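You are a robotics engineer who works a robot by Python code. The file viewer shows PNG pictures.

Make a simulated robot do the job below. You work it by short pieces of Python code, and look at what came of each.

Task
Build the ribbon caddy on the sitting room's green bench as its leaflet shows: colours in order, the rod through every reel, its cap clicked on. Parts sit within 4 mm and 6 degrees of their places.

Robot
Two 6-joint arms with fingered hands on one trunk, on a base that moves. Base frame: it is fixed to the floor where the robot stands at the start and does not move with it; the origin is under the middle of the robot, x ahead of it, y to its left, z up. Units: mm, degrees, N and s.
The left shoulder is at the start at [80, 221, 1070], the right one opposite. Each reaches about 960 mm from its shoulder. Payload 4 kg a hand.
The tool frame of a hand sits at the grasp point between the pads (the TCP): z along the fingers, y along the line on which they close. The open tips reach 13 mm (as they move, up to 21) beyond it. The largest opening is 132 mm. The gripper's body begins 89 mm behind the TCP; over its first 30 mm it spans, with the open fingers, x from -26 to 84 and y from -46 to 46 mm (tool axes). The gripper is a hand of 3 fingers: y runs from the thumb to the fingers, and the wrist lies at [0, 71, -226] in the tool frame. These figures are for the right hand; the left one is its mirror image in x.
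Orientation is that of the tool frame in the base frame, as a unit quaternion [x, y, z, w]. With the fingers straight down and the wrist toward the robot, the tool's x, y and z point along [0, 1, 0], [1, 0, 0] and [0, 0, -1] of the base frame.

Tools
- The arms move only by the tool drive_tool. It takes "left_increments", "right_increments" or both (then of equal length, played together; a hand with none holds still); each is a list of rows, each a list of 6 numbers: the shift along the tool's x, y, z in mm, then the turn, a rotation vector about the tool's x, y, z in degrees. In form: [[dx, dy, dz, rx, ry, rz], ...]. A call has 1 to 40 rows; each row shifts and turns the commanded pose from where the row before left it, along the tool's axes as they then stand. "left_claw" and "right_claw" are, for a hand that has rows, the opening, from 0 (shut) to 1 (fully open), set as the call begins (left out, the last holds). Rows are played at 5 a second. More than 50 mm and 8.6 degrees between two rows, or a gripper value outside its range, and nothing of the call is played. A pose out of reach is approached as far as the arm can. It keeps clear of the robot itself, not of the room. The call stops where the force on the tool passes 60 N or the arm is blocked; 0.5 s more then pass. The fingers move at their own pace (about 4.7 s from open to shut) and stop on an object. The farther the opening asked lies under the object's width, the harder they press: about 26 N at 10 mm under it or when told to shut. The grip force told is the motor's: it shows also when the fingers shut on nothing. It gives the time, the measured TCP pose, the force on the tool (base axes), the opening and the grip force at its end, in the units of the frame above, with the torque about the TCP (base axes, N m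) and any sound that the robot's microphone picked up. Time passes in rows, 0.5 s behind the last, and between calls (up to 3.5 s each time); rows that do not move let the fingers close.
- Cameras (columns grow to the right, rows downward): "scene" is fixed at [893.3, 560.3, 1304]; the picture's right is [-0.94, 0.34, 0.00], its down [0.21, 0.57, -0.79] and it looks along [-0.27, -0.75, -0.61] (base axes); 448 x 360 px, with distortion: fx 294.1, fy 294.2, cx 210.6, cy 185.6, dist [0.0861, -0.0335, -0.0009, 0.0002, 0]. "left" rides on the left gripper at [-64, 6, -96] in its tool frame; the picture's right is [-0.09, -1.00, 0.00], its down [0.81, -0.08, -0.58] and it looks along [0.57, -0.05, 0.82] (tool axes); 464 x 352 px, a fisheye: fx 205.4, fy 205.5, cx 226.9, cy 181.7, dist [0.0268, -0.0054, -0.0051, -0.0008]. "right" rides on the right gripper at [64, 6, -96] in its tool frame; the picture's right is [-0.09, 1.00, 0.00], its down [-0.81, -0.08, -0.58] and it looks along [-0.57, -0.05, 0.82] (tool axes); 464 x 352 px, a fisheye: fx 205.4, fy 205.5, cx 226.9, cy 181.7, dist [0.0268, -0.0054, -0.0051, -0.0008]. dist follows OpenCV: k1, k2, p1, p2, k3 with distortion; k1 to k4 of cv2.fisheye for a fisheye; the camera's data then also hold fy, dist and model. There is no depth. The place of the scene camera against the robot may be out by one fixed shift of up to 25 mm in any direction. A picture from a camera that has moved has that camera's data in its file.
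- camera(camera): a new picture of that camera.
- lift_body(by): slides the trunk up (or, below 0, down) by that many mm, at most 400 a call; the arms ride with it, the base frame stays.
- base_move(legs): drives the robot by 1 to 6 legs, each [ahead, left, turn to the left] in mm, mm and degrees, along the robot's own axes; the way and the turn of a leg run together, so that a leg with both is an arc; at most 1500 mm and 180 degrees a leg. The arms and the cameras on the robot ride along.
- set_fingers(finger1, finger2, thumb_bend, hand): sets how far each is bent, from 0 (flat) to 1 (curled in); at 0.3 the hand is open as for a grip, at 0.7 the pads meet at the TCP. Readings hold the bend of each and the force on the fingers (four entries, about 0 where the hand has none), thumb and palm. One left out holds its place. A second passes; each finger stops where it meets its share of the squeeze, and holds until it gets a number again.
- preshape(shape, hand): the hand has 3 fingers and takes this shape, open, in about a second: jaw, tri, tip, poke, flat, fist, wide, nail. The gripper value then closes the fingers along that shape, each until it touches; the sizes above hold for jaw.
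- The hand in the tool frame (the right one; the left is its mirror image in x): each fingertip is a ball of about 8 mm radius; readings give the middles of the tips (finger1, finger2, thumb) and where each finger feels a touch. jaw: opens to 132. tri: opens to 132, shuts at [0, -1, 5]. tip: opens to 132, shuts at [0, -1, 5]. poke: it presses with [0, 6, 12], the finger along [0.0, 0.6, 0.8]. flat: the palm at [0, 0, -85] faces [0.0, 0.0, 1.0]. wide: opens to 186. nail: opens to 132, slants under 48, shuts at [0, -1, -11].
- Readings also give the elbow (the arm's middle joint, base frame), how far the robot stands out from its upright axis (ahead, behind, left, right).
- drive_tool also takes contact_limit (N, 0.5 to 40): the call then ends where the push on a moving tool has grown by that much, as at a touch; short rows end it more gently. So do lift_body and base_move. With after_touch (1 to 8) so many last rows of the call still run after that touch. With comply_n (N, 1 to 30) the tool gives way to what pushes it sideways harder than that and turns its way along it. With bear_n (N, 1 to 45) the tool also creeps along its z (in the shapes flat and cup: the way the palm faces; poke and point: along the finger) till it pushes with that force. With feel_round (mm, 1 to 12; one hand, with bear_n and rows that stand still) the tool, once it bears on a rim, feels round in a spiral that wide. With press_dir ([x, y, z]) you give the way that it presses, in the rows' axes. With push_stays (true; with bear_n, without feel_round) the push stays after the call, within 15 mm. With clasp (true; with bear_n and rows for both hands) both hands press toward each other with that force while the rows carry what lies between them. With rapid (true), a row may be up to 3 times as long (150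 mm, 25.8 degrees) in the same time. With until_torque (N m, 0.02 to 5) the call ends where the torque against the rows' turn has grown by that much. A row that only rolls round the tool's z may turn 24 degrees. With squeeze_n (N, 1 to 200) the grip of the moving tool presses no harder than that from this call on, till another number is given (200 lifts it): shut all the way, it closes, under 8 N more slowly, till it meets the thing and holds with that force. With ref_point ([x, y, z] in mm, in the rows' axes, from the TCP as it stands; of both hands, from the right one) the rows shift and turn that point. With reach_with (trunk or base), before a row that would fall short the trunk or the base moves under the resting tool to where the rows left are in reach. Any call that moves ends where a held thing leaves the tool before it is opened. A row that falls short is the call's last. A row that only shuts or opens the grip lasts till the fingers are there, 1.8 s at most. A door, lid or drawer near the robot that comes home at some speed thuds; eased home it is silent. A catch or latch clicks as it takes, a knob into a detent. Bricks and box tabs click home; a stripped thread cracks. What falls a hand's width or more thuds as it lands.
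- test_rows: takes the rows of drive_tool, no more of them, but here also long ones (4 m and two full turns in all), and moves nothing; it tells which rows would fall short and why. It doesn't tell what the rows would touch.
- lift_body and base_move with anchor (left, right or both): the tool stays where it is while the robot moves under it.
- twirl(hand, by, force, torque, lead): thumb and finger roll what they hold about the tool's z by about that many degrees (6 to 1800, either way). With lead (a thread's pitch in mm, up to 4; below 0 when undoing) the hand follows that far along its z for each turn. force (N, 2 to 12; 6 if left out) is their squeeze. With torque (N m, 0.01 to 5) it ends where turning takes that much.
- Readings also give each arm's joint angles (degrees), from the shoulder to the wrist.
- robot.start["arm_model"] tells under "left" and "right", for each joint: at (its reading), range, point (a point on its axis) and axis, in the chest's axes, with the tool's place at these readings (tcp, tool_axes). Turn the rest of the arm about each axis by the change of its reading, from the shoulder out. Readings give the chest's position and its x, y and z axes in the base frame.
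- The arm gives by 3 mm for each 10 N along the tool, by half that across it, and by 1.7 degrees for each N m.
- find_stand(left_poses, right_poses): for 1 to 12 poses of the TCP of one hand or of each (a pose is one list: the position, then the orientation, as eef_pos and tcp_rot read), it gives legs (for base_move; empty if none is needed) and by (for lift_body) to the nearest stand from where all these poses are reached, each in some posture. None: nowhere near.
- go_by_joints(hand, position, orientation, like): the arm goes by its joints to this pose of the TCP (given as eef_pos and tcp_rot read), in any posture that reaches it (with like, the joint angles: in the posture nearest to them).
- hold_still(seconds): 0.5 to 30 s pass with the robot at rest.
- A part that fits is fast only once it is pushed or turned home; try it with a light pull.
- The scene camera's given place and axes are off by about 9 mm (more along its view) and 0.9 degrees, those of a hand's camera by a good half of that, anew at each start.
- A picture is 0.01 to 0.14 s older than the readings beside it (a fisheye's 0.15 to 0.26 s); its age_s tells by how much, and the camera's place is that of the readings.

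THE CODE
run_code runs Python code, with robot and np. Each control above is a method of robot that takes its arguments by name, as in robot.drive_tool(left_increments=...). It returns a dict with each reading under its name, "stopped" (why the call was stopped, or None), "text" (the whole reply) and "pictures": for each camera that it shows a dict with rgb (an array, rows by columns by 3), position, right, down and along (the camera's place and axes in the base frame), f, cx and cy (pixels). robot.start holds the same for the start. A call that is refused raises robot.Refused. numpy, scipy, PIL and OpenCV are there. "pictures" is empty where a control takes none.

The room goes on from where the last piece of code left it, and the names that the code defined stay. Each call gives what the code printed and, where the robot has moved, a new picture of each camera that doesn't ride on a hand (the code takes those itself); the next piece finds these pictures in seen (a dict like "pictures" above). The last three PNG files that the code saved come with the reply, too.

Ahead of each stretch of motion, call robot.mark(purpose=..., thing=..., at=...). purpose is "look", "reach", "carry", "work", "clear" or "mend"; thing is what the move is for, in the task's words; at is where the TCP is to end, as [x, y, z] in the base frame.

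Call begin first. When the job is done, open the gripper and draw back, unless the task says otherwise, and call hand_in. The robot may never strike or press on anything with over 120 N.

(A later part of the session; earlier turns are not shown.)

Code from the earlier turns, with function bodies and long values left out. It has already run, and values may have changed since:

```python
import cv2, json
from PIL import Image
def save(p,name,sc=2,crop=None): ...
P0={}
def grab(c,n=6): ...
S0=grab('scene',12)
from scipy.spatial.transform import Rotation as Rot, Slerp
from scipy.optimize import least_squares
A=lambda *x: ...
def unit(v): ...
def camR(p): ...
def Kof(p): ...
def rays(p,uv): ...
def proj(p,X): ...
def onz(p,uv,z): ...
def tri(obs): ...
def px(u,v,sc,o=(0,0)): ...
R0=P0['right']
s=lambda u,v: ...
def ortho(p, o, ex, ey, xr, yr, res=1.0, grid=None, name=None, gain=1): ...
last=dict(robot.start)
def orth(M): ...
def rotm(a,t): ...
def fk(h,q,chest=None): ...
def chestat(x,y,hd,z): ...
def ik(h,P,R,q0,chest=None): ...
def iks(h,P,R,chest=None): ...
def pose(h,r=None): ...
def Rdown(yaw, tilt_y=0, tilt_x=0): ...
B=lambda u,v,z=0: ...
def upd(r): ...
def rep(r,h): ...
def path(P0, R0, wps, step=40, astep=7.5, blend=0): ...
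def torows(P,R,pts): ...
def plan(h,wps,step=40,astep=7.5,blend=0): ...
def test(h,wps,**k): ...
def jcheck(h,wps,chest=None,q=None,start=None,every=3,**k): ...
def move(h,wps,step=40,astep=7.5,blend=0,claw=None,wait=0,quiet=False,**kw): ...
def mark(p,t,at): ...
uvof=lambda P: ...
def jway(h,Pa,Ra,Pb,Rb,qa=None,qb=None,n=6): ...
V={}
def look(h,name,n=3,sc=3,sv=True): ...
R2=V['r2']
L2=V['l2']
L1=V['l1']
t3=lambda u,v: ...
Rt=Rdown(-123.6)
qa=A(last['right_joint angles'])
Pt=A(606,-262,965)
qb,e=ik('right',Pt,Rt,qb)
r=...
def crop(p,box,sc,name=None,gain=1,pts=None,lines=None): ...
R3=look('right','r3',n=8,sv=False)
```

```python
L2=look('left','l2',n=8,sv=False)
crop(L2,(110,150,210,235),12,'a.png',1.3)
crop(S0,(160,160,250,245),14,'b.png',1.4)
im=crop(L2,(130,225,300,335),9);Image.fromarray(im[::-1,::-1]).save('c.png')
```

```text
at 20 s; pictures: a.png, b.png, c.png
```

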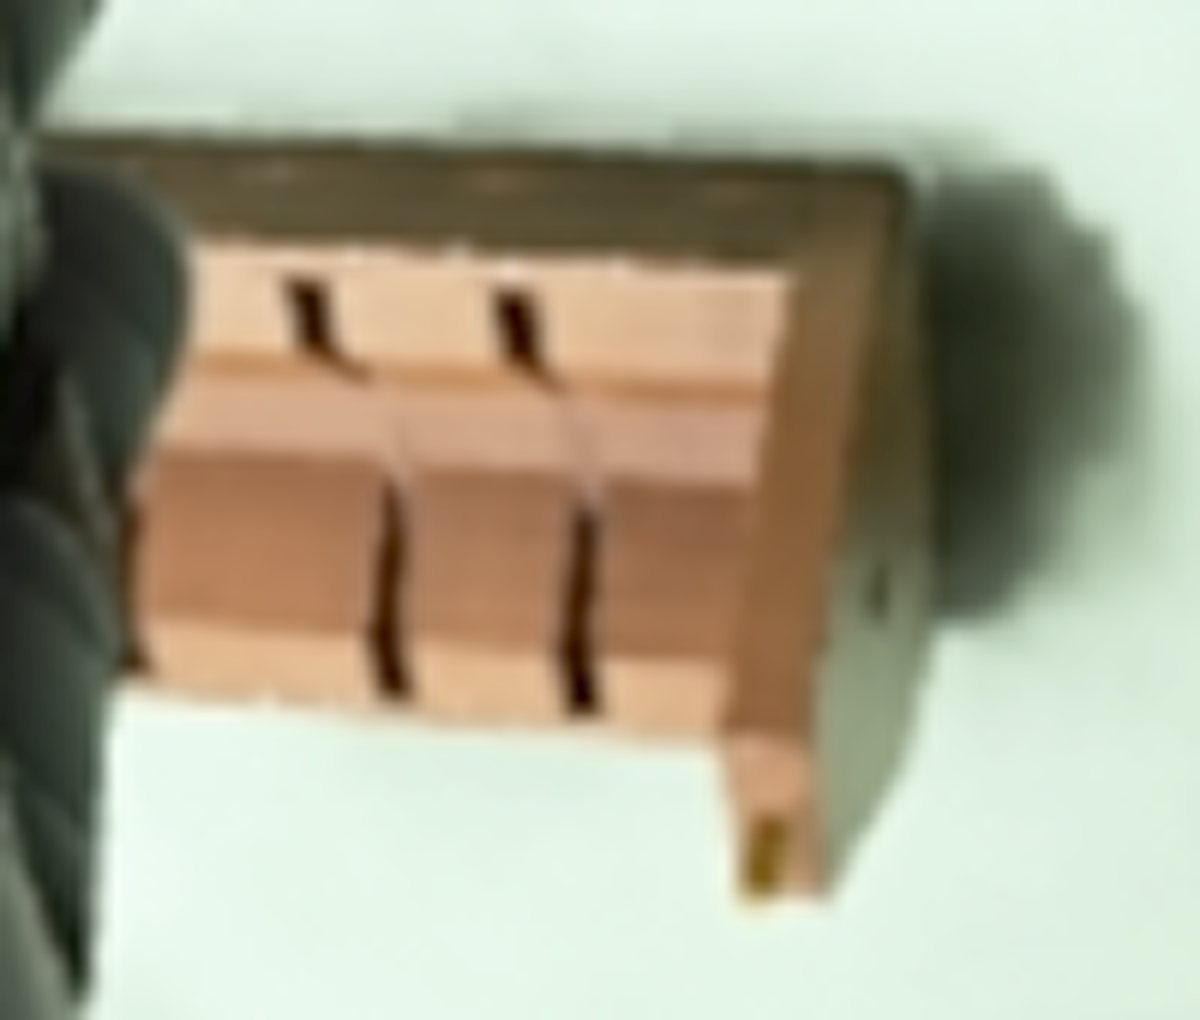

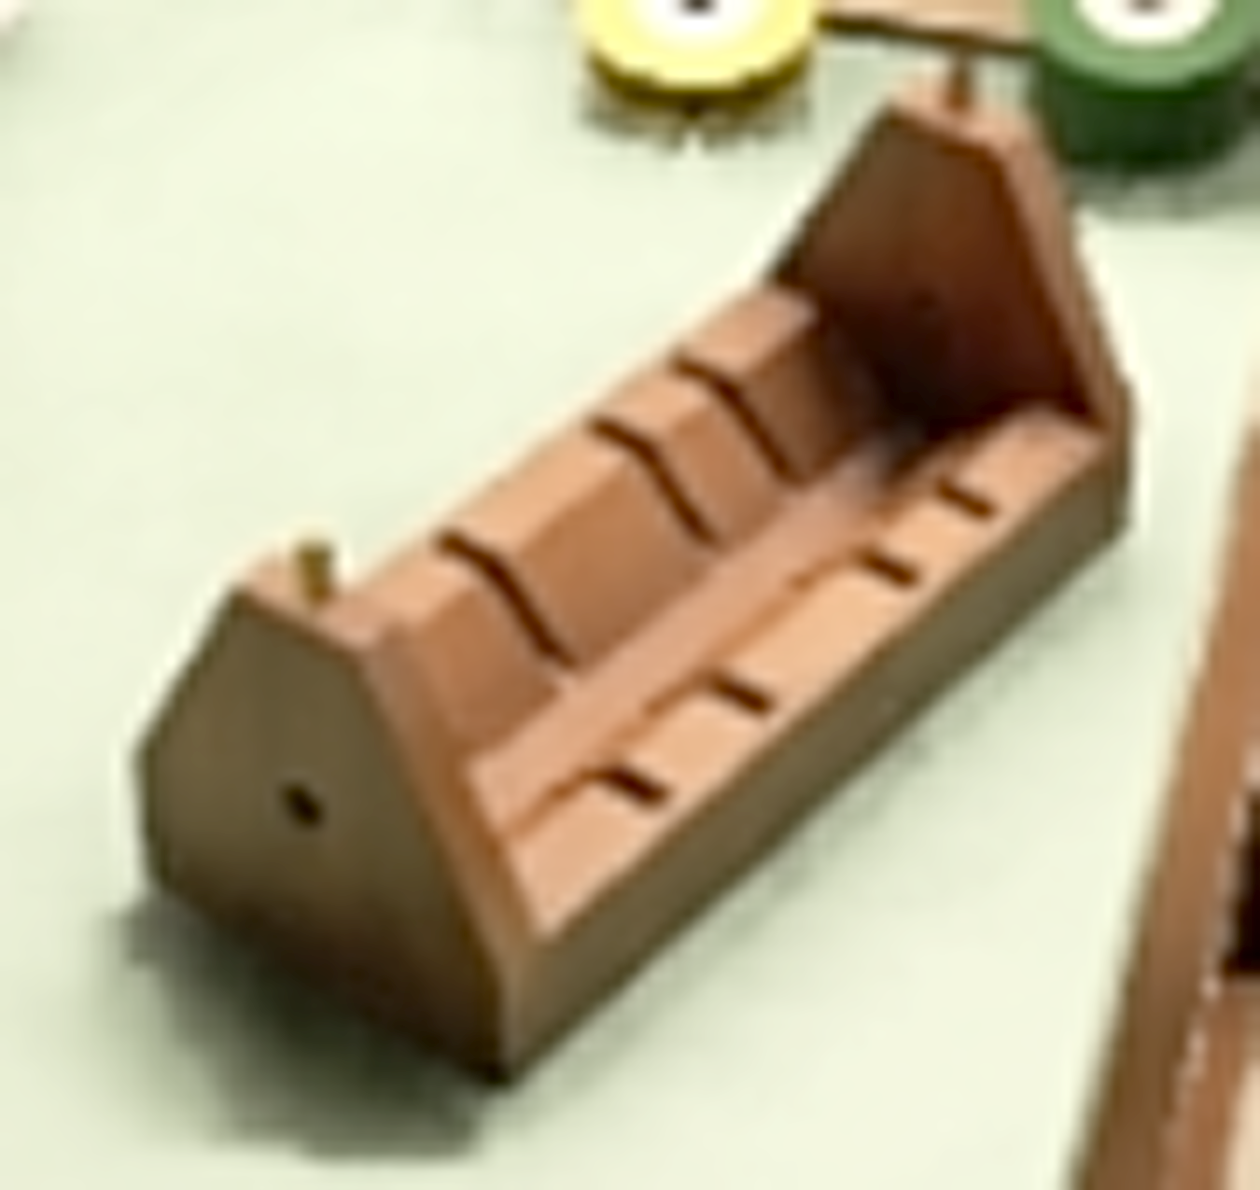

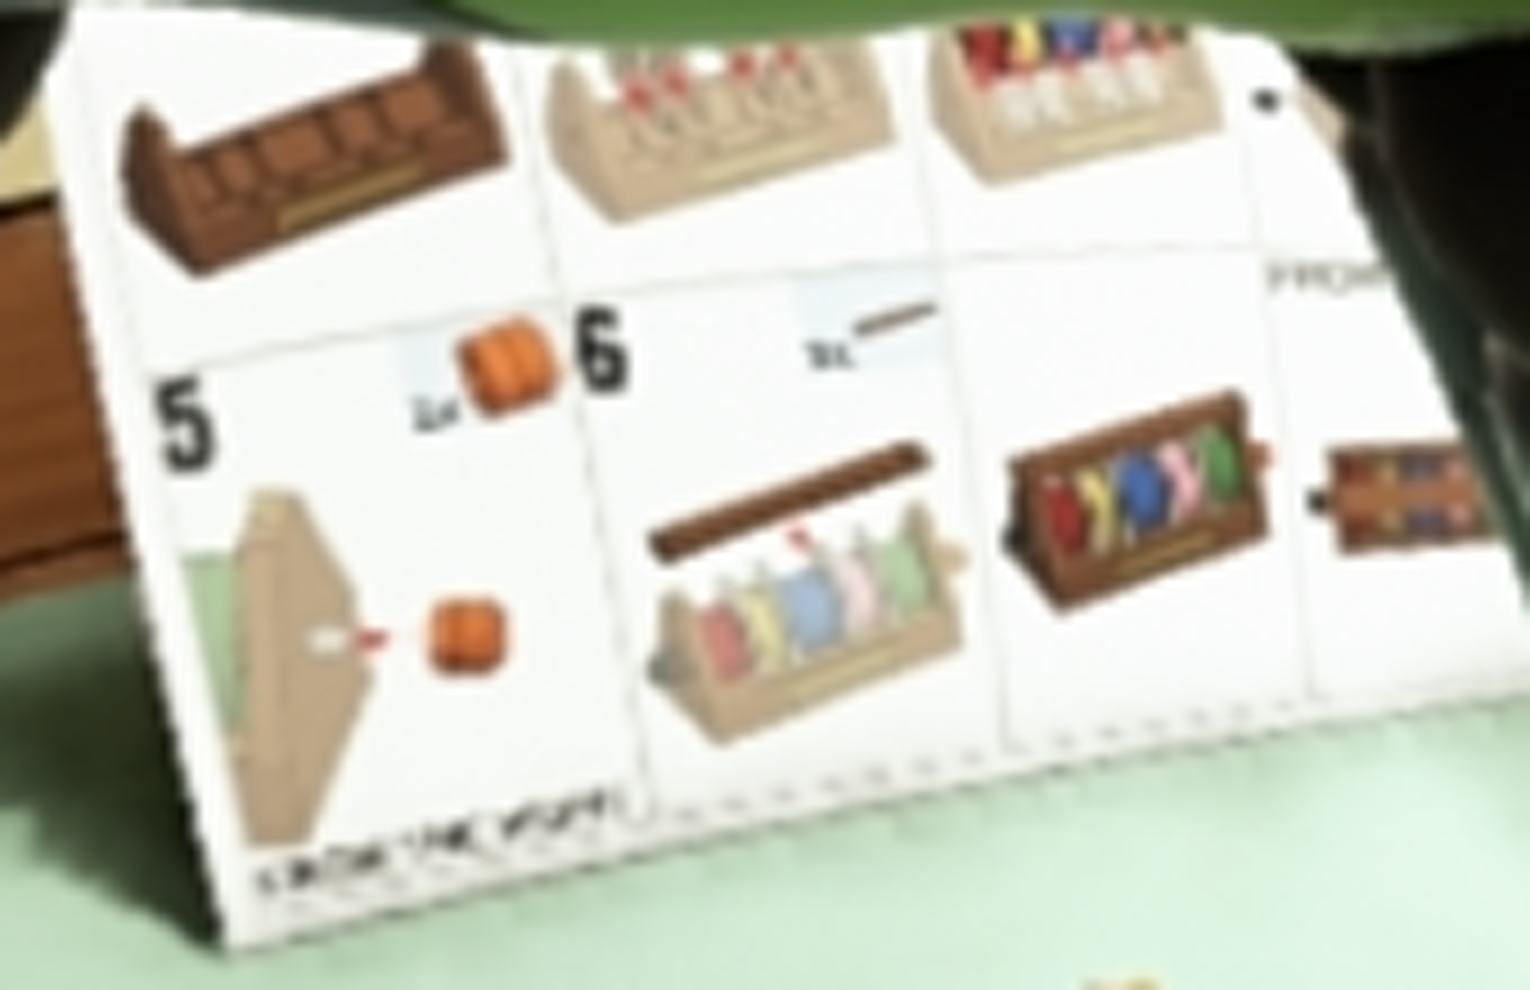

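```python
R0['hand']='right';R0['P'],R0['R']=pose('right',robot.start);R0['tips']=A(robot.start['right_fingertips']);V['r0']=R0
S0['hand']='scene';V['s0']=S0
for n,p in V.items():
    if p['hand']!='scene': print(n,p['R'].T@(p['position']-p['P']),Rot.from_matrix(p['R'].T@camR(p)).as_rotvec(degrees=True))
def ballring(p,c,r):
    d=c-p['position'];D=np.linalg.norm(d);d/=D;e1=unit(np.cross(d,[0.3,.5,1]));e2=np.cross(d,e1);t=np.linspace(0,2*np.pi,25)
    return c-d*r*r/D+r*np.sqrt(1-r*r/D/D)*(np.outer(np.cos(t),e1)+np.outer(np.sin(t),e2))
a=crop(R3,(85,150,145,210),12,lines=[ballring(R3,R3['P']+R3['R']@t,8) for t in R3['tips']],gain=1.4)
b=crop(R3,(322,125,382,185),12,lines=[ballring(R3,R3['P']+R3['R']@t,8) for t in R3['tips']],gain=1.4)
Image.fromarray(np.hstack([a,b])).save('a.png')
L0=P0['left'];L0['hand']='left';L0['P'],L0['R']=pose('left',robot.start);L0['tips']=A(robot.start['left_fingertips']);V['l0']=L0
a=crop(L0,(80,125,140,185),12,lines=[ballring(L0,L0['P']+L0['R']@t,8) for t in L0['tips']],gain=1.8)
b=crop(L0,(310,150,370,210),12,lines=[ballring(L0,L0['P']+L0['R']@t,8) for t in L0['tips']],gain=1.4)
Image.fromarray(np.hstack([a,b])).save('b.png')
```

```text
r1 [ 62.5    5.33 -95.42] [-26.54 -29.02  92.01]
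l1 [-64.12   4.39 -95.17] [-26.38  29.17 -92.01]
r2 [ 62.74   5.32 -96.26] [-26.51 -29.12  92.03]
l2 [-63.69   5.7  -94.71] [-26.48  29.16 -92.02]
r3 [ 64.14   7.46 -95.78] [-26.64 -29.07  92.05]
r0 [ 61.56   5.86 -95.8 ] [-26.49 -28.9   92.03]
at 20 s; pictures: a.png, b.png
```

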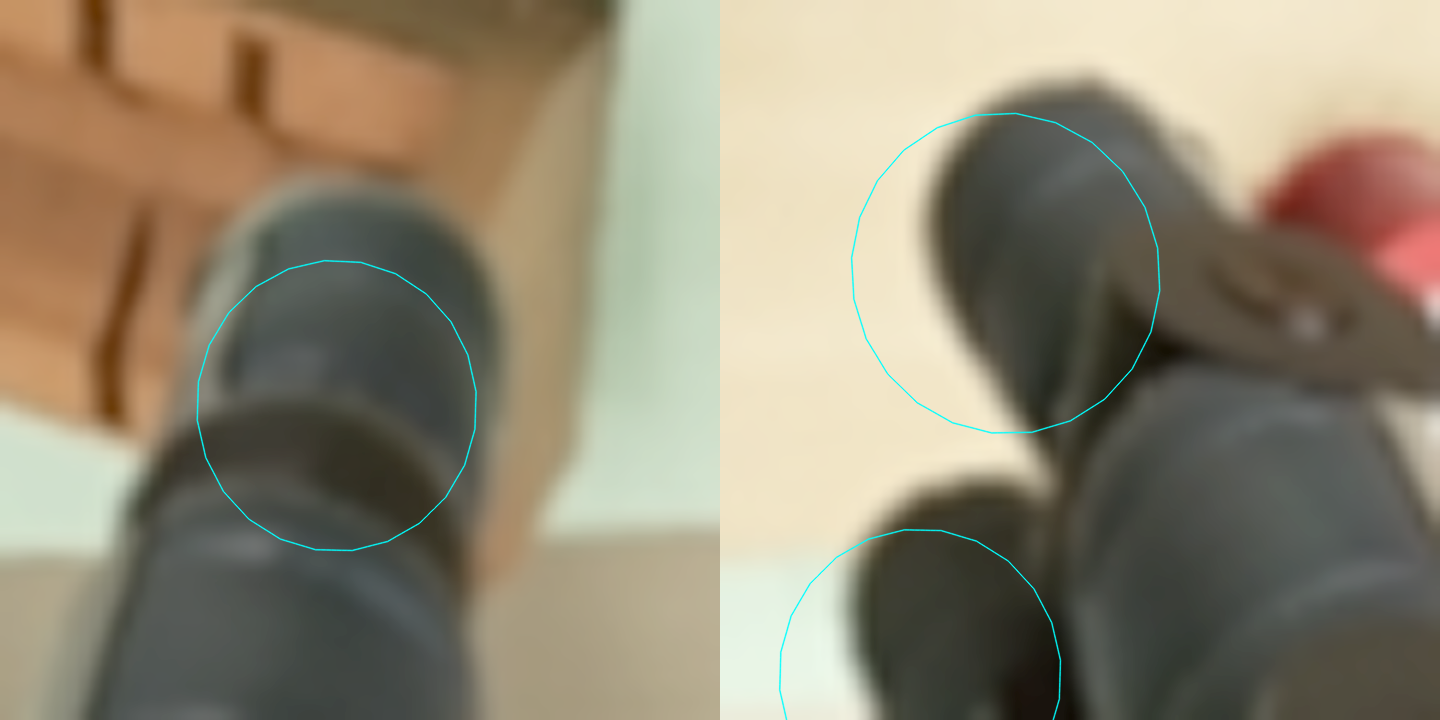

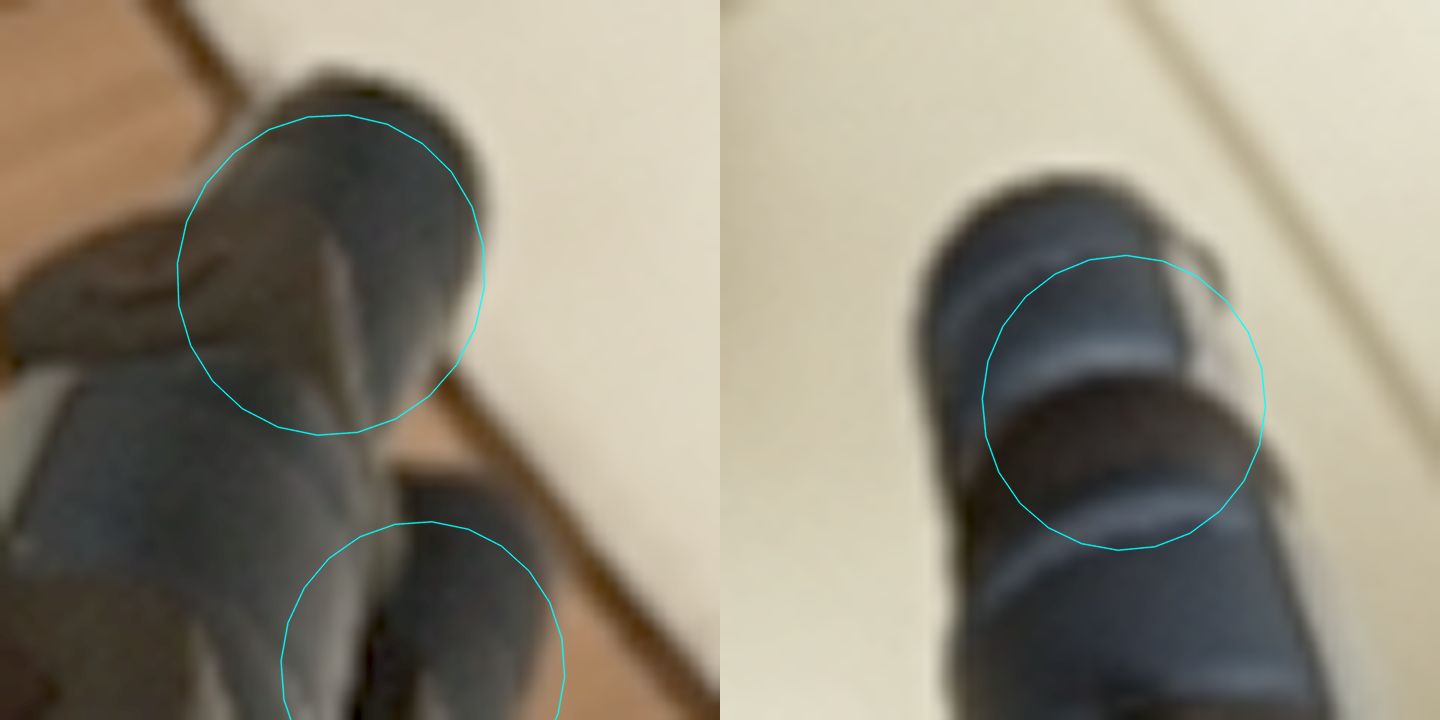

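```python
def blob(p,uv,r=3,dark=True):
    g=cv2.cvtColor(np.asarray(p['rgb'],np.uint8),cv2.COLOR_RGB2GRAY).astype(np.float32);uv=A(uv)
    if not dark: g=255-g
    t=np.arange(-r,r+.01,.25);X,Y=np.meshgrid(t,t);m=X*X+Y*Y<=r*r
    for i in range(8):
        w=cv2.remap(g,(X+uv[0]).astype(np.float32),(Y+uv[1]).astype(np.float32),cv2.INTER_CUBIC)
        th=(w[m].min()+np.percentile(w[m],75))/2;k=np.clip(th-w,0,None)*m
        uv=uv+A((k*X).sum(),(k*Y).sum())/k.sum()
    return uv
PAR={};PRI={};OBS=[]
def par(n,v,sig=None):
    if n not in PAR: PAR[n]=np.atleast_1d(A(v)).copy()
    if sig is not None: PRI[n]=(np.atleast_1d(A(v)).copy(),A(sig))
def cam(n,Q=None):
    Q=Q or PAR;p=V[n];c=Q['cam_'+p['hand']];M=camR(p);pos=p['position']+M@c[:3];M=M@Rot.from_rotvec(c[3:],degrees=True).as_matrix()
    if 'v_'+n in Q:
        v=Q['v_'+n];pos=pos+v[:3];M=Rot.from_rotvec(v[3:],degrees=True).as_matrix()@M
    if p.get('odo'):
        o=Q[p['odo']];Rz=rotm(A(0,0,1),np.radians(o[2]));pos=Rz@pos+A(o[0],o[1],0);M=Rz@M
    q=dict(p);q['position']=pos;q['right'],q['down'],q['along']=M.T;return q
par('cam_scene',[0]*6,[12,12,15,.7,.7,.7])
for h in['left','right']: par('cam_'+h,[0]*6,[2.5,2.5,4,.4,.4,.4])
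par('odo0',[0,0,0],[2,2,.15])
for n in['r0','r1','l0','l1']: V[n]['odo']='odo0'
def obs(n,f,uv,sig=.6):
    if V[n]['hand']!='scene': par('v_'+n,[0]*6,[.6]*3+[.06]*3)
    if isinstance(f,str): nm=f;f=lambda Q,k=f:Q[k]
    else: nm=getattr(f,'nm','')
    OBS.append((n,f,A(uv),sig,nm))
def free(name,lst,sig=.6,bl=None):
    lst=[(n,blob(V[n],uv,bl) if bl else uv) for n,uv in lst]
    if name not in PAR: par(name,tri([(V[n],uv) for n,uv in lst])[0])
    for n,uv in lst: obs(n,name,uv,sig)
EXTRA=[]
def solve(show=1.5,fix=()):
    keys=[k for k in PAR if k not in fix];sz=[len(PAR[k]) for k in keys];ix=np.r_[0,np.cumsum(sz)]
    views=sorted({o[0] for o in OBS});G={n:[o for o in OBS if o[0]==n] for n in views}
    def un(x): Q=dict(PAR);Q.update({k:x[ix[i]:ix[i+1]] for i,k in enumerate(keys)});return Q
    def f(x):
        Q=un(x);r=[]
        for n in views:
            e=((proj(cam(n,Q),A([o[1](Q) for o in G[n]]))-A([o[2] for o in G[n]]))/A([o[3] for o in G[n]])[:,None]).ravel()
            r.append(np.sign(e)*np.sqrt(8*(np.sqrt(1+e*e/4)-1)))
        for k in PRI: r.append((Q[k]-PRI[k][0])/PRI[k][1])
        for g in EXTRA: r.append(np.atleast_1d(g(Q)))
        return np.concatenate(r)
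    s_=least_squares(f,np.concatenate([PAR[k] for k in keys]),x_scale='jac',max_nfev=25,diff_step=None)
    PAR.update(un(s_.x));sd=np.sqrt(np.diag(np.linalg.pinv(s_.jac.T@s_.jac)));global SD;SD={k:sd[ix[i]:ix[i+1]] for i,k in enumerate(keys)}
    print('rms',np.sqrt(np.mean(s_.fun**2)))
    for o in OBS:
        e=proj(cam(o[0]),o[1](PAR))[0]-o[2]
        if np.linalg.norm(e)>show: print(o[0],o[4],e)
par('zt',750);par('cad',[700,0,31.3])
for k,v in dict(L=100,T=12,W=43,Hs=34,Hw=92,Wt=15,Hh=42,a1=-55,a2=-27,a3=20,a4=50,Ws=39,Hp=104,Wi=26).items(): par(k,v)
def cpt(expr,key='cad'):
    code=compile(expr,'','eval');names=code.co_names
    def f(Q):
        a,b,h=eval(code,{k:Q[k][0] for k in names});x,y,t=Q[key];c,s_=np.cos(np.radians(t)),np.sin(np.radians(t))
        return A(x+a*c-b*s_,y+a*s_+b*c,Q['zt'][0]+h)
    f.nm=key+':'+expr;return f
def many(n,sc,o,d,key='cad',sig=.6):
    for e,uv in d.items(): obs(n,cpt(e,key),px(uv[0],uv[1],sc,o),uv[2] if len(uv)>2 else sig)
many('s0',14,(160,160),{'L,W,0':(508,1090),'-L,W,0':(1128,530),'L,-Wt,Hw':(236,592),'L,Wt,Hw':(352,655),'L,0,Hh':(302,806,.3),'L-T/2,0,Hp':(313,548),'L-T,W,Hs':(548,935),'T-L,W,Hs':(1106,437),'T-L,-W,Hs':(765,283),'T-L,-Wt,Hw':(890,105),'T-L,Wt,Hw':(998,152),'T/2-L,0,Hp':(962,58,1),
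 'a4,Ws,Hs':(662,800),'a3,Ws,Hs':(768,707),'a2,Ws,Hs':(915,580),'a1,Ws,Hs':(990,512),'a3,-Ws,Hs':(441,538),'a2,-Ws,Hs':(592,424),'a1,-Ws,Hs':(673,362)})
many('l2',12,(110,150),{'L,W,0':(908,165),'L-T,W,Hs':(790,272),'L-T,Wt,Hw':(722,733),'L,Wt,Hw':(808,738),'L,-Wt,Hw':(828,897),'L-T/2,0,Hp':(760,884),'L,0,Hh':(880,592,.4),'a4,Ws,Hs':(511,287),'a3,Ws,Hs':(303,279),'a4,-Ws,Hs':(584,716),'a3,-Ws,Hs':(397,698)})
many('r3',10,(10,110),{'L,-W,0':(402,148),'-L,-W,0':(1270,398),'L-T,-W,Hs':(345,230),'T-L,-W,Hs':(1130,460),'L-T,W,Hs':(390,598),'L-T,0,Hh':(322,460,.3),'L-T/2,0,Hp':(118,612),'L-T,Wt,Hw':(195,646),
 'a4,-Ws,Hs':(489,286),'a3,-Ws,Hs':(617,325),'a2,-Ws,Hs':(827,390),'a1,-Ws,Hs':(960,430),'a4,Ws,Hs':(530,645),'a3,Ws,Hs':(650,687),'a2,Ws,Hs':(843,752)})
many('l1',10,(105,210),{'L,W,0':(800,482),'L-T,W,Hs':(735,550),'L-T,-W,Hs':(610,670),'L-T,0,Hh':(654,664,.4),'a4,-Ws,Hs':(482,612),'a3,-Ws,Hs':(376,570)})
c6=lambda u,v:px(u,v,6,(165,10))
free('green',[('s0',s(961,626)),('r0',t3(1057,173)),('r2',t3(840,115)),('l2',t3(150,595)),('r3',c6(222,1053))],.25,4)
free('blue',[('s0',s(884,468)),('r2',t3(880,191)),('l2',t3(134,664)),('r3',c6(562,902))],.3,3.5)
free('yellow',[('s0',s(673,628)),('r2',t3(922,118)),('r3',c6(152,660))],.25,4.5)
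free('red',[('s0',s(990,250)),('r0',t3(846,524)),('l2',t3(59,682))],.7)
free('pink',[('r0',t3(820,608)),('r3',c6(1506,768))],.3,3.5)
obs('s0','pink',s(938,178),.7)
par('tcA',[788,299]);par('tcB',[240,-515]);par('matA',[750,-340])
for k,l in {'tcA':[('l2',t3(838,206)),('l1',t3(797,728)),('s0',t3(655,968)),('r3',px(215,882,10,(10,110)))],'tcB':[('s0',s(1192,212)),('r0',t3(676,583)),('r3',c6(1462,1005)),('l2',t3(6,637))]}.items():
    for n,uv in l: obs(n,lambda Q,k=k:np.r_[Q[k],Q['zt']],uv,.8)
# dividers: frame with a along the row
par('div',[606,-262,-123.6])
for k,v in dict(dp=58,dw=38,dt=15,dh=90,dhh=40,ds=30).items(): par(k,v)
par('th',2,.3)
many('r3',6,(165,10),{'3*dp-th,0,dhh':(1126,541,.3),'2*dp-th,0,dhh':(918,525,.3),'3*dp,dt,dh':(1246,532),'3*dp,-dt,dh':(1225,660),'2*dp,dt,dh':(1021,510),'2*dp,-dt,dh':(1003,652),'dp,dt,dh':(742,497),'dp,-dt,dh':(736,648),'0,dt,dh':(432,512),'0,dw,ds':(414,337,1),'dp,dw,ds':(665,335,1),'2*dp,dw,ds':(905,346,1),'3*dp,dw,ds':(1118,370,1),'0,-dw,ds':(432,686,1),'dp,-dw,ds':(672,674,1),'2*dp,-dw,ds':(890,674,1),'3*dp,-dw,ds':(1085,677,1)},'div')
many('s0',9,(135,90),{'-th,0,dhh':(638,490,.4),'0,0,dh':(645,384),'dp,0,dh':(682,322),'2*dp,0,dh':(712,262),'3*dp,0,dh':(735,205)},'div')
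solve()
for k in PAR: print(k,PAR[k],SD[k])
```

```text
code14:49: RuntimeWarning: invalid value encountered in sqrt
  PAR.update(un(s_.x));sd=np.sqrt(np.diag(np.linalg.pinv(s_.jac.T@s_.jac)));global SD;SD={k:sd[ix[i]:ix[i+1]] for i,k in enumerate(keys)}
rms 1.047667634910537
r2 blue [-3.01  0.19]
l2 blue [-2.98  0.44]
r3 blue [-0.46 -8.5 ]
l1  [0.85 2.06]
cam_scene [-6.92  8.9   2.95  0.16  0.94  0.08] [4.46 3.74 5.4  0.22 0.27 0.31]
cam_left [ 0.14  1.36 -2.61 -0.08 -0.12  0.05] [2.16 2.1  2.81 0.23 0.19 0.2 ]
cam_right [-0.02  0.99  5.76 -0.39  0.11 -0.45] [1.57 1.84 2.34 0.16 0.18 0.17]
odo0 [-0.41  1.07  0.03] [1.25 1.42 0.11]
zt [759.12] [2.82]
cad [697.89   0.88  32.  ] [1.51 1.65 0.28]
L [99.35] [0.67]
T [11.64] [0.56]
W [42.81] [0.52]
Hs [30.52] [0.84]
Hw [86.72] [1.12]
Wt [13.52] [0.54]
Hh [44.32] [0.97]
a1 [-54.77] [1.04]
a2 [-28.56] [0.85]
a3 [17.22] [0.66]
a4 [48.29] [0.72]
Ws [39.31] [0.41]
Hp [98.83] [1.24]
Wi [-1.e+08] [0.]
v_l2 [ 0.16 -0.14  0.24 -0.03 -0.    0.02] [0.57 0.59 0.58 0.06 0.06 0.06]
v_r3 [-0.01  0.1  -0.22  0.   -0.01  0.02] [0.59 0.59 0.57 0.06 0.06 0.06]
v_l1 [-0.18  0.03 -0.15  0.02  0.02 -0.02] [0.59 0.58 0.58 0.06 0.06 0.06]
green [ 526.5  -148.73  797.32] [1.14 1.12 2.71]
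v_r0 [ 0.14  0.07  0.16  0.   -0.01  0.  ] [0.58 0.58 0.57 0.06 0.06 0.06]
v_r2 [-0.13 -0.06 -0.01 -0.    0.02 -0.01] [0.57 0.58 0.6  0.06 0.05 0.06]
blue [ 509.91 -247.48  772.36] [1.33 1.3  3.  ]
yellow [ 614.77 -202.61  778.8 ] [1.15 1.23 2.85]
red [ 381.57 -425.71  795.29] [1.76 2.91 3.89]
pink [ 366.17 -519.21  788.94] [1.56 1.76 3.01]
tcA [783.18 299.57] [2.49 2.96]
tcB [ 236.56 -506.09] [2.23 2.56]
matA [-26652737.69  -7558701.62] [nan nan]
div [ 601.76 -273.37 -124.03] [1.21 1.25 0.28]
dp [55.22] [0.45]
dw [39.78] [0.62]
dt [14.1] [0.3]
dh [81.] [1.67]
dhh [37.51] [1.87]
ds [22.9] [2.37]
th [1.96] [0.29]
at 20 s; pictures: none, as the robot has not moved
```

```python
del PAR['Wi'],PAR['matA']
for o in OBS:
    if o[4] in('blue','green','yellow','pink'): print(o[0],o[4],o[2])
print(s(884,468),t3(880,191),t3(134,664),c6(562,902))
```

```text
s0 green [241.74 156.65]
r0 green [352.06  57.51]
r2 green [279.58  37.87]
l2 green [ 48.76 197.78]
r3 green [201.49 185.21]
s0 blue [232.06 149.22]
r2 blue [292.72  63.38]
l2 blue [ 52.52 211.05]
r3 blue [258.19 160.05]
s0 yellow [209.35 159.48]
r2 yellow [306.89  39.02]
r3 yellow [189.97 119.59]
r0 pink [273.09 202.3 ]
r3 pink [415.66 137.59]
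s0 pink [238.78 109.33]
(232.77777777777777, 141.55555555555554) (293.0, 63.333333333333336) (44.333333333333336, 221.0) (258.25, 159.91666666666666)
at 20 s; pictures: none, as the robot has not moved
```

```python
OBS[:]=[o for o in OBS if not(o[4]=='blue' and o[0] in('s0','l2')) and not (o[4]=='green' and o[0] in('s0','l2'))]
for n,k,uv in [('s0','blue',s(884,468)),('l2','blue',t3(134,664)),('s0','green',s(961,626)),('l2','green',t3(150,595))]:
    b=blob(V[n],uv,2.5);print(uv,b);obs(n,k,b,.3)
solve()
def showp(ks=None):
    for k in (ks or PAR):
        if not k.startswith('v_'): print(k,PAR[k],SD.get(k))
showp()
def wire(exprs,key='cad'): return [cpt(e,key)(PAR) for e in exprs]
def cadlines(key='cad'):
    L=[]
    for a in['L','L-T','-L','T-L']:
        L.append(wire([a+',-W,0',a+',-W,Hs',a+',-Wt,Hw',a+',Wt,Hw',a+',W,Hs',a+',W,0'],key))
    for b in['W','-W']:
        for h in['0','Hs']: L.append(wire(['L,%s,%s'%(b,h),'-L,%s,%s'%(b,h)],key))
    for a in['a1','a2','a3','a4']:
        for g in['','-']: L.append(wire([a+','+g+'Ws,Hs',a+','+g+'25,Hs'],key))
    return L
def ring(c,r,ax=(0,0,1)):
    ax=unit(ax);e1=unit(np.cross(ax,[.3,.2,.9]));e2=np.cross(ax,e1);t=np.linspace(0,2*np.pi,25);return A(c)+r*(np.outer(np.cos(t),e1)+np.outer(np.sin(t),e2))
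zt=PAR['zt'][0]
crop(cam('r3'),(10,110,150,210),9,'a.png',1.3,lines=cadlines())
crop(cam('r3'),(165,10,435,205),6,'b.png',1.3,lines=[ring(PAR[k],26) for k in['green','blue','yellow','red','pink']]+[ring(np.r_[PAR[k][:2],zt+d],26) for k,d in[('green',0),('blue',4),('yellow',0),('red',4),('pink',4)]]);
```

```text
(232.77777777777777, 141.55555555555554) [232.6  141.81]
(44.333333333333336, 221.0) [ 49.39 216.4 ]
(241.33333333333331, 159.11111111111111) [241.29 159.07]
(49.666666666666664, 198.0) [ 48.77 197.78]
rms 0.793298422860723
l1  [0.86 1.9 ]
l2 blue [-4.48  2.55]
cam_scene [-8.71  6.53  0.15  0.01  1.05 -0.09] [4.48 3.78 5.41 0.22 0.27 0.31]
cam_left [-0.06  1.29 -3.02 -0.15 -0.02  0.13] [2.15 2.11 2.81 0.23 0.19 0.2 ]
cam_right [-0.1   0.55  5.64 -0.41  0.12 -0.43] [1.56 1.84 2.34 0.16 0.18 0.17]
odo0 [-0.93  0.91  0.04] [1.25 1.42 0.11]
zt [758.98] [2.82]
cad [698.08   0.51  31.98] [1.52 1.65 0.28]
L [99.51] [0.67]
T [11.68] [0.56]
W [42.91] [0.52]
Hs [30.56] [0.84]
Hw [86.88] [1.12]
Wt [13.56] [0.54]
Hh [44.29] [0.97]
a1 [-54.85] [1.03]
a2 [-28.56] [0.85]
a3 [17.29] [0.66]
a4 [48.4] [0.72]
Ws [39.37] [0.4]
Hp [98.94] [1.24]
green [ 526.97 -148.5   795.73] [1.12 1.12 2.71]
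blue [ 512.92 -245.97  799.93] [1.15 1.11 2.89]
yellow [ 615.07 -202.84  778.78] [1.16 1.23 2.84]
red [ 381.37 -425.98  794.8 ] [1.75 2.91 3.88]
pink [ 365.95 -519.69  788.44] [1.56 1.75 3.01]
tcA [783.56 299.9 ] [2.49 2.96]
tcB [ 236.32 -506.29] [2.22 2.56]
div [ 602.11 -273.61 -124.05] [1.21 1.24 0.28]
dp [55.17] [0.45]
dw [39.73] [0.62]
dt [14.08] [0.3]
dh [81.26] [1.68]
dhh [37.8] [1.88]
ds [23.25] [2.37]
th [1.96] [0.29]
at 20 s; pictures: a.png, b.png
```

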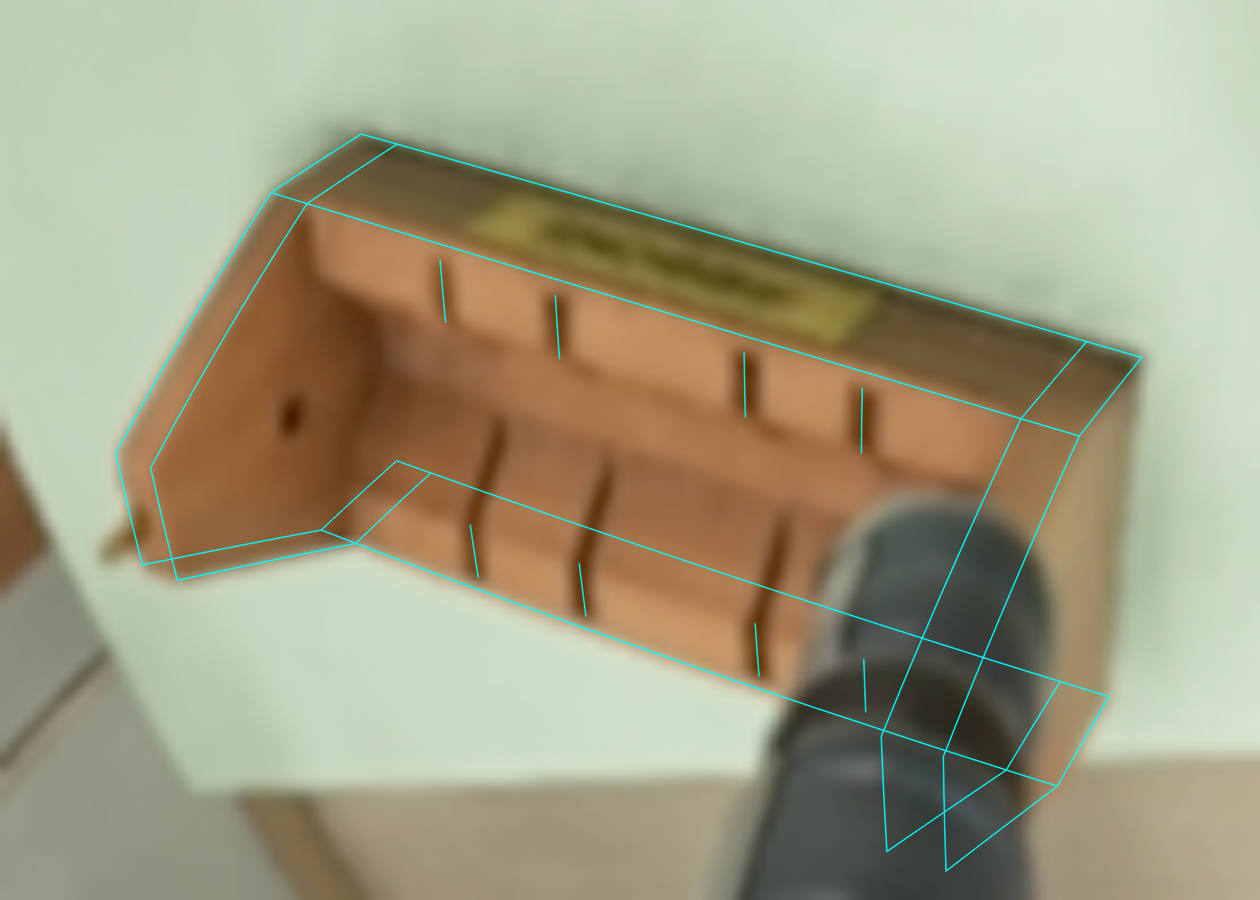

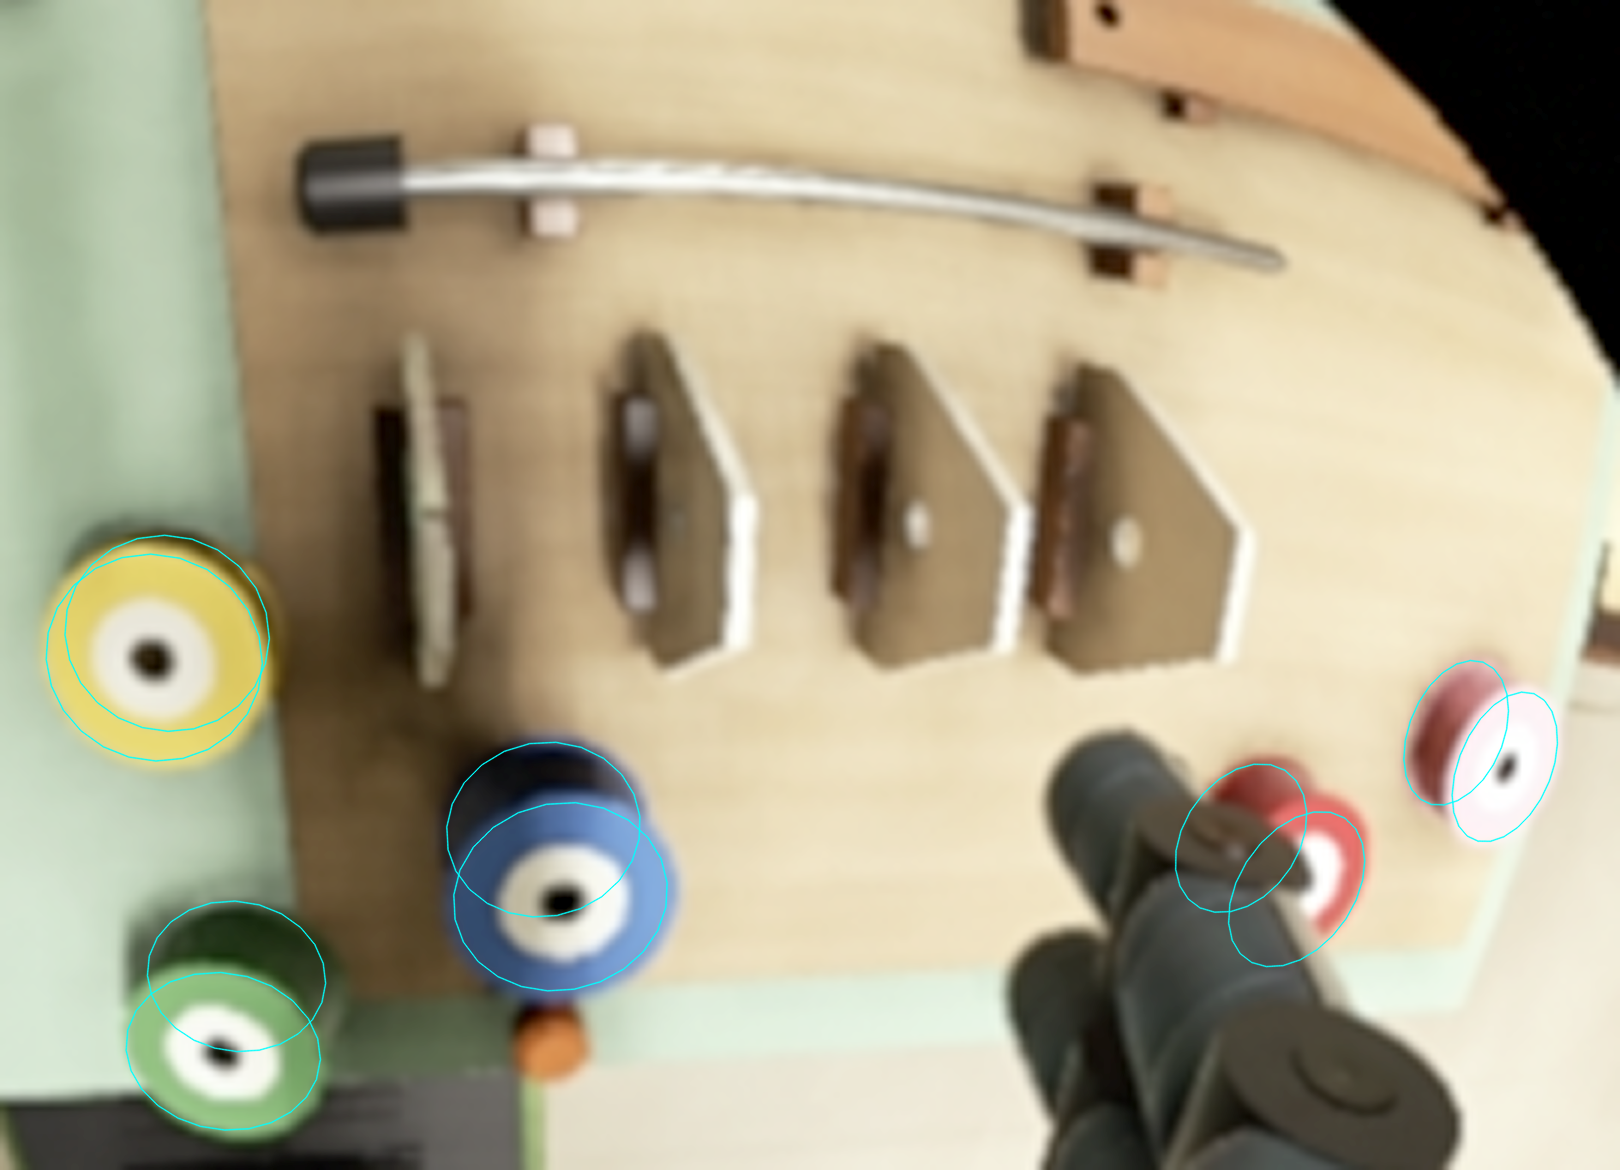

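```python
OBS[:]=[o for o in OBS if not(o[4]=='blue' and o[0]=='l2')]
obs('l2','blue',t3(134,664),.6)
W_=lambda e,key='cad':cpt(e,key)(PAR)
top=W_('0,0,dh','div');Rg=Rdown(PAR['div'][2]);print(top)
mark('reach','first divider',top+A(0,0,-7))
r=move('right',[(top+A(0,0,28),Rg)],step=14,claw=34/132,wait=2)
print(r['right_fingertips'])
R4=look('right','r4',n=5)
```

```text
[ 602.11 -273.61  840.24]
right stop: None t 21.9 P [ 600.8 -274.1  867.5] F [0.2, -0.7, -0.2] w 33.6 gf 0.1 ff [0.0, 0.1, 0.0, 0.0, 0.1, 0.0] q [1.9, 19.0, 0.0, 83.6, 40.6, -100.1, 97.6]
    {'left_mean force': [0.3, 0.41, 0.17], 'right_mean force': [0.53, 0.16, -0.18], "right joints allow a turn about the tool's z of": [70.0, -20.0]}
[[11.7, 23.5, 4.6], [-12.0, 24.0, 5.3], [0.6, -26.4, 4.8]]
at 22 s; pictures: scene, r4.png
```

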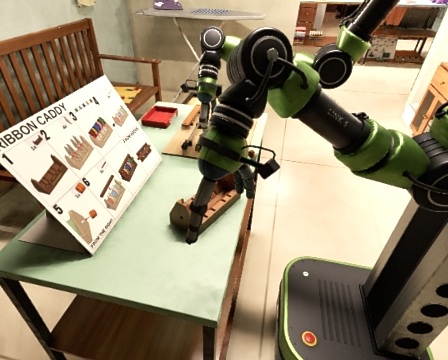

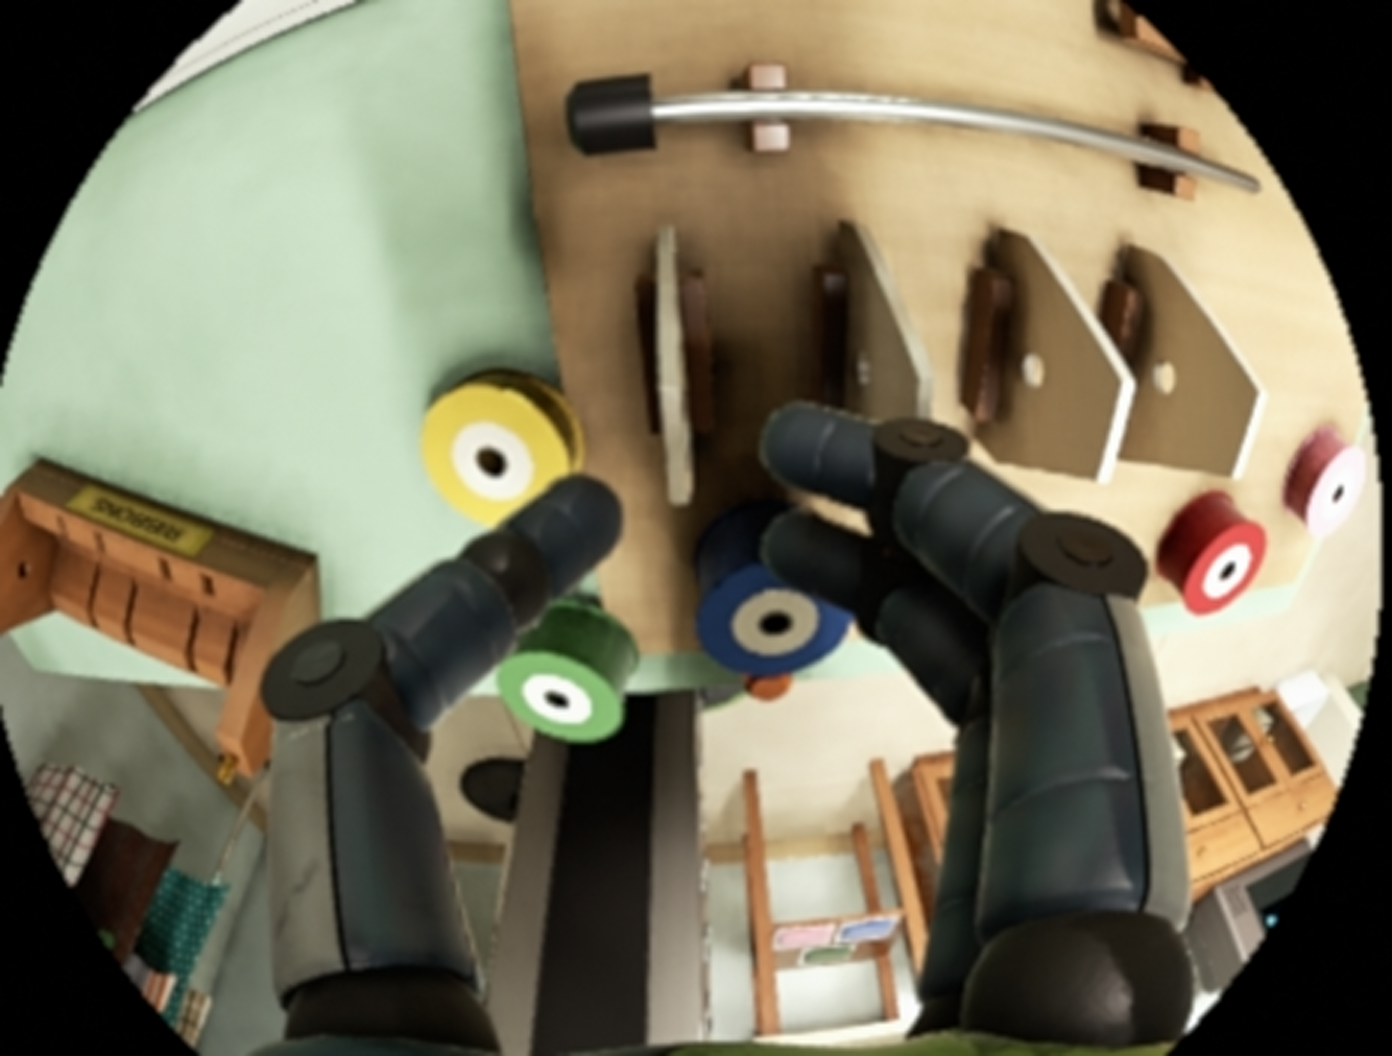

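```python
def addblob(n,k,uv=None,r=3.5,sig=.3,dark=True,tol=2.5):
    f=k if callable(k) else (lambda Q,k=k:Q[k])
    g=proj(cam(n),f(PAR))[0] if uv is None else A(uv)
    b=blob(V[n],g,r,dark)
    if np.linalg.norm(b-g)>tol: print('skip',n,getattr(k,'nm',k),g,b);return
    obs(n,k,b,sig)
for k,uv,rr in [('green',(557,699),5),('blue',(775,622),6),('yellow',(490,461),6.5),('red',(1227,571),3.5),('pink',(1338,494),3.2)]: addblob('r4',k,t3(*uv),rr)
def divlines(i,key='div'):
    return [wire(['%d*dp%sth,%s'%(i,g,e) for e in['dw,4','dw,ds','dt,dh','-dt,dh','-dw,ds']],key) for g in '+-']
crop(cam('r4'),(200,65,430,175),7,'a.png',1.3,lines=sum([divlines(i) for i in range(4)],[]))
crop(cam('r4'),(0,145,120,270),10,'b.png',1.3,lines=cadlines())
p=cam('r4');crop(p,(160,125,300,205),10,'c.png',1.5,lines=[ballring(p,p['P']+p['R']@t,8) for t in p['tips']]);
```

```text
at 22 s; pictures: a.png, b.png, c.png
```

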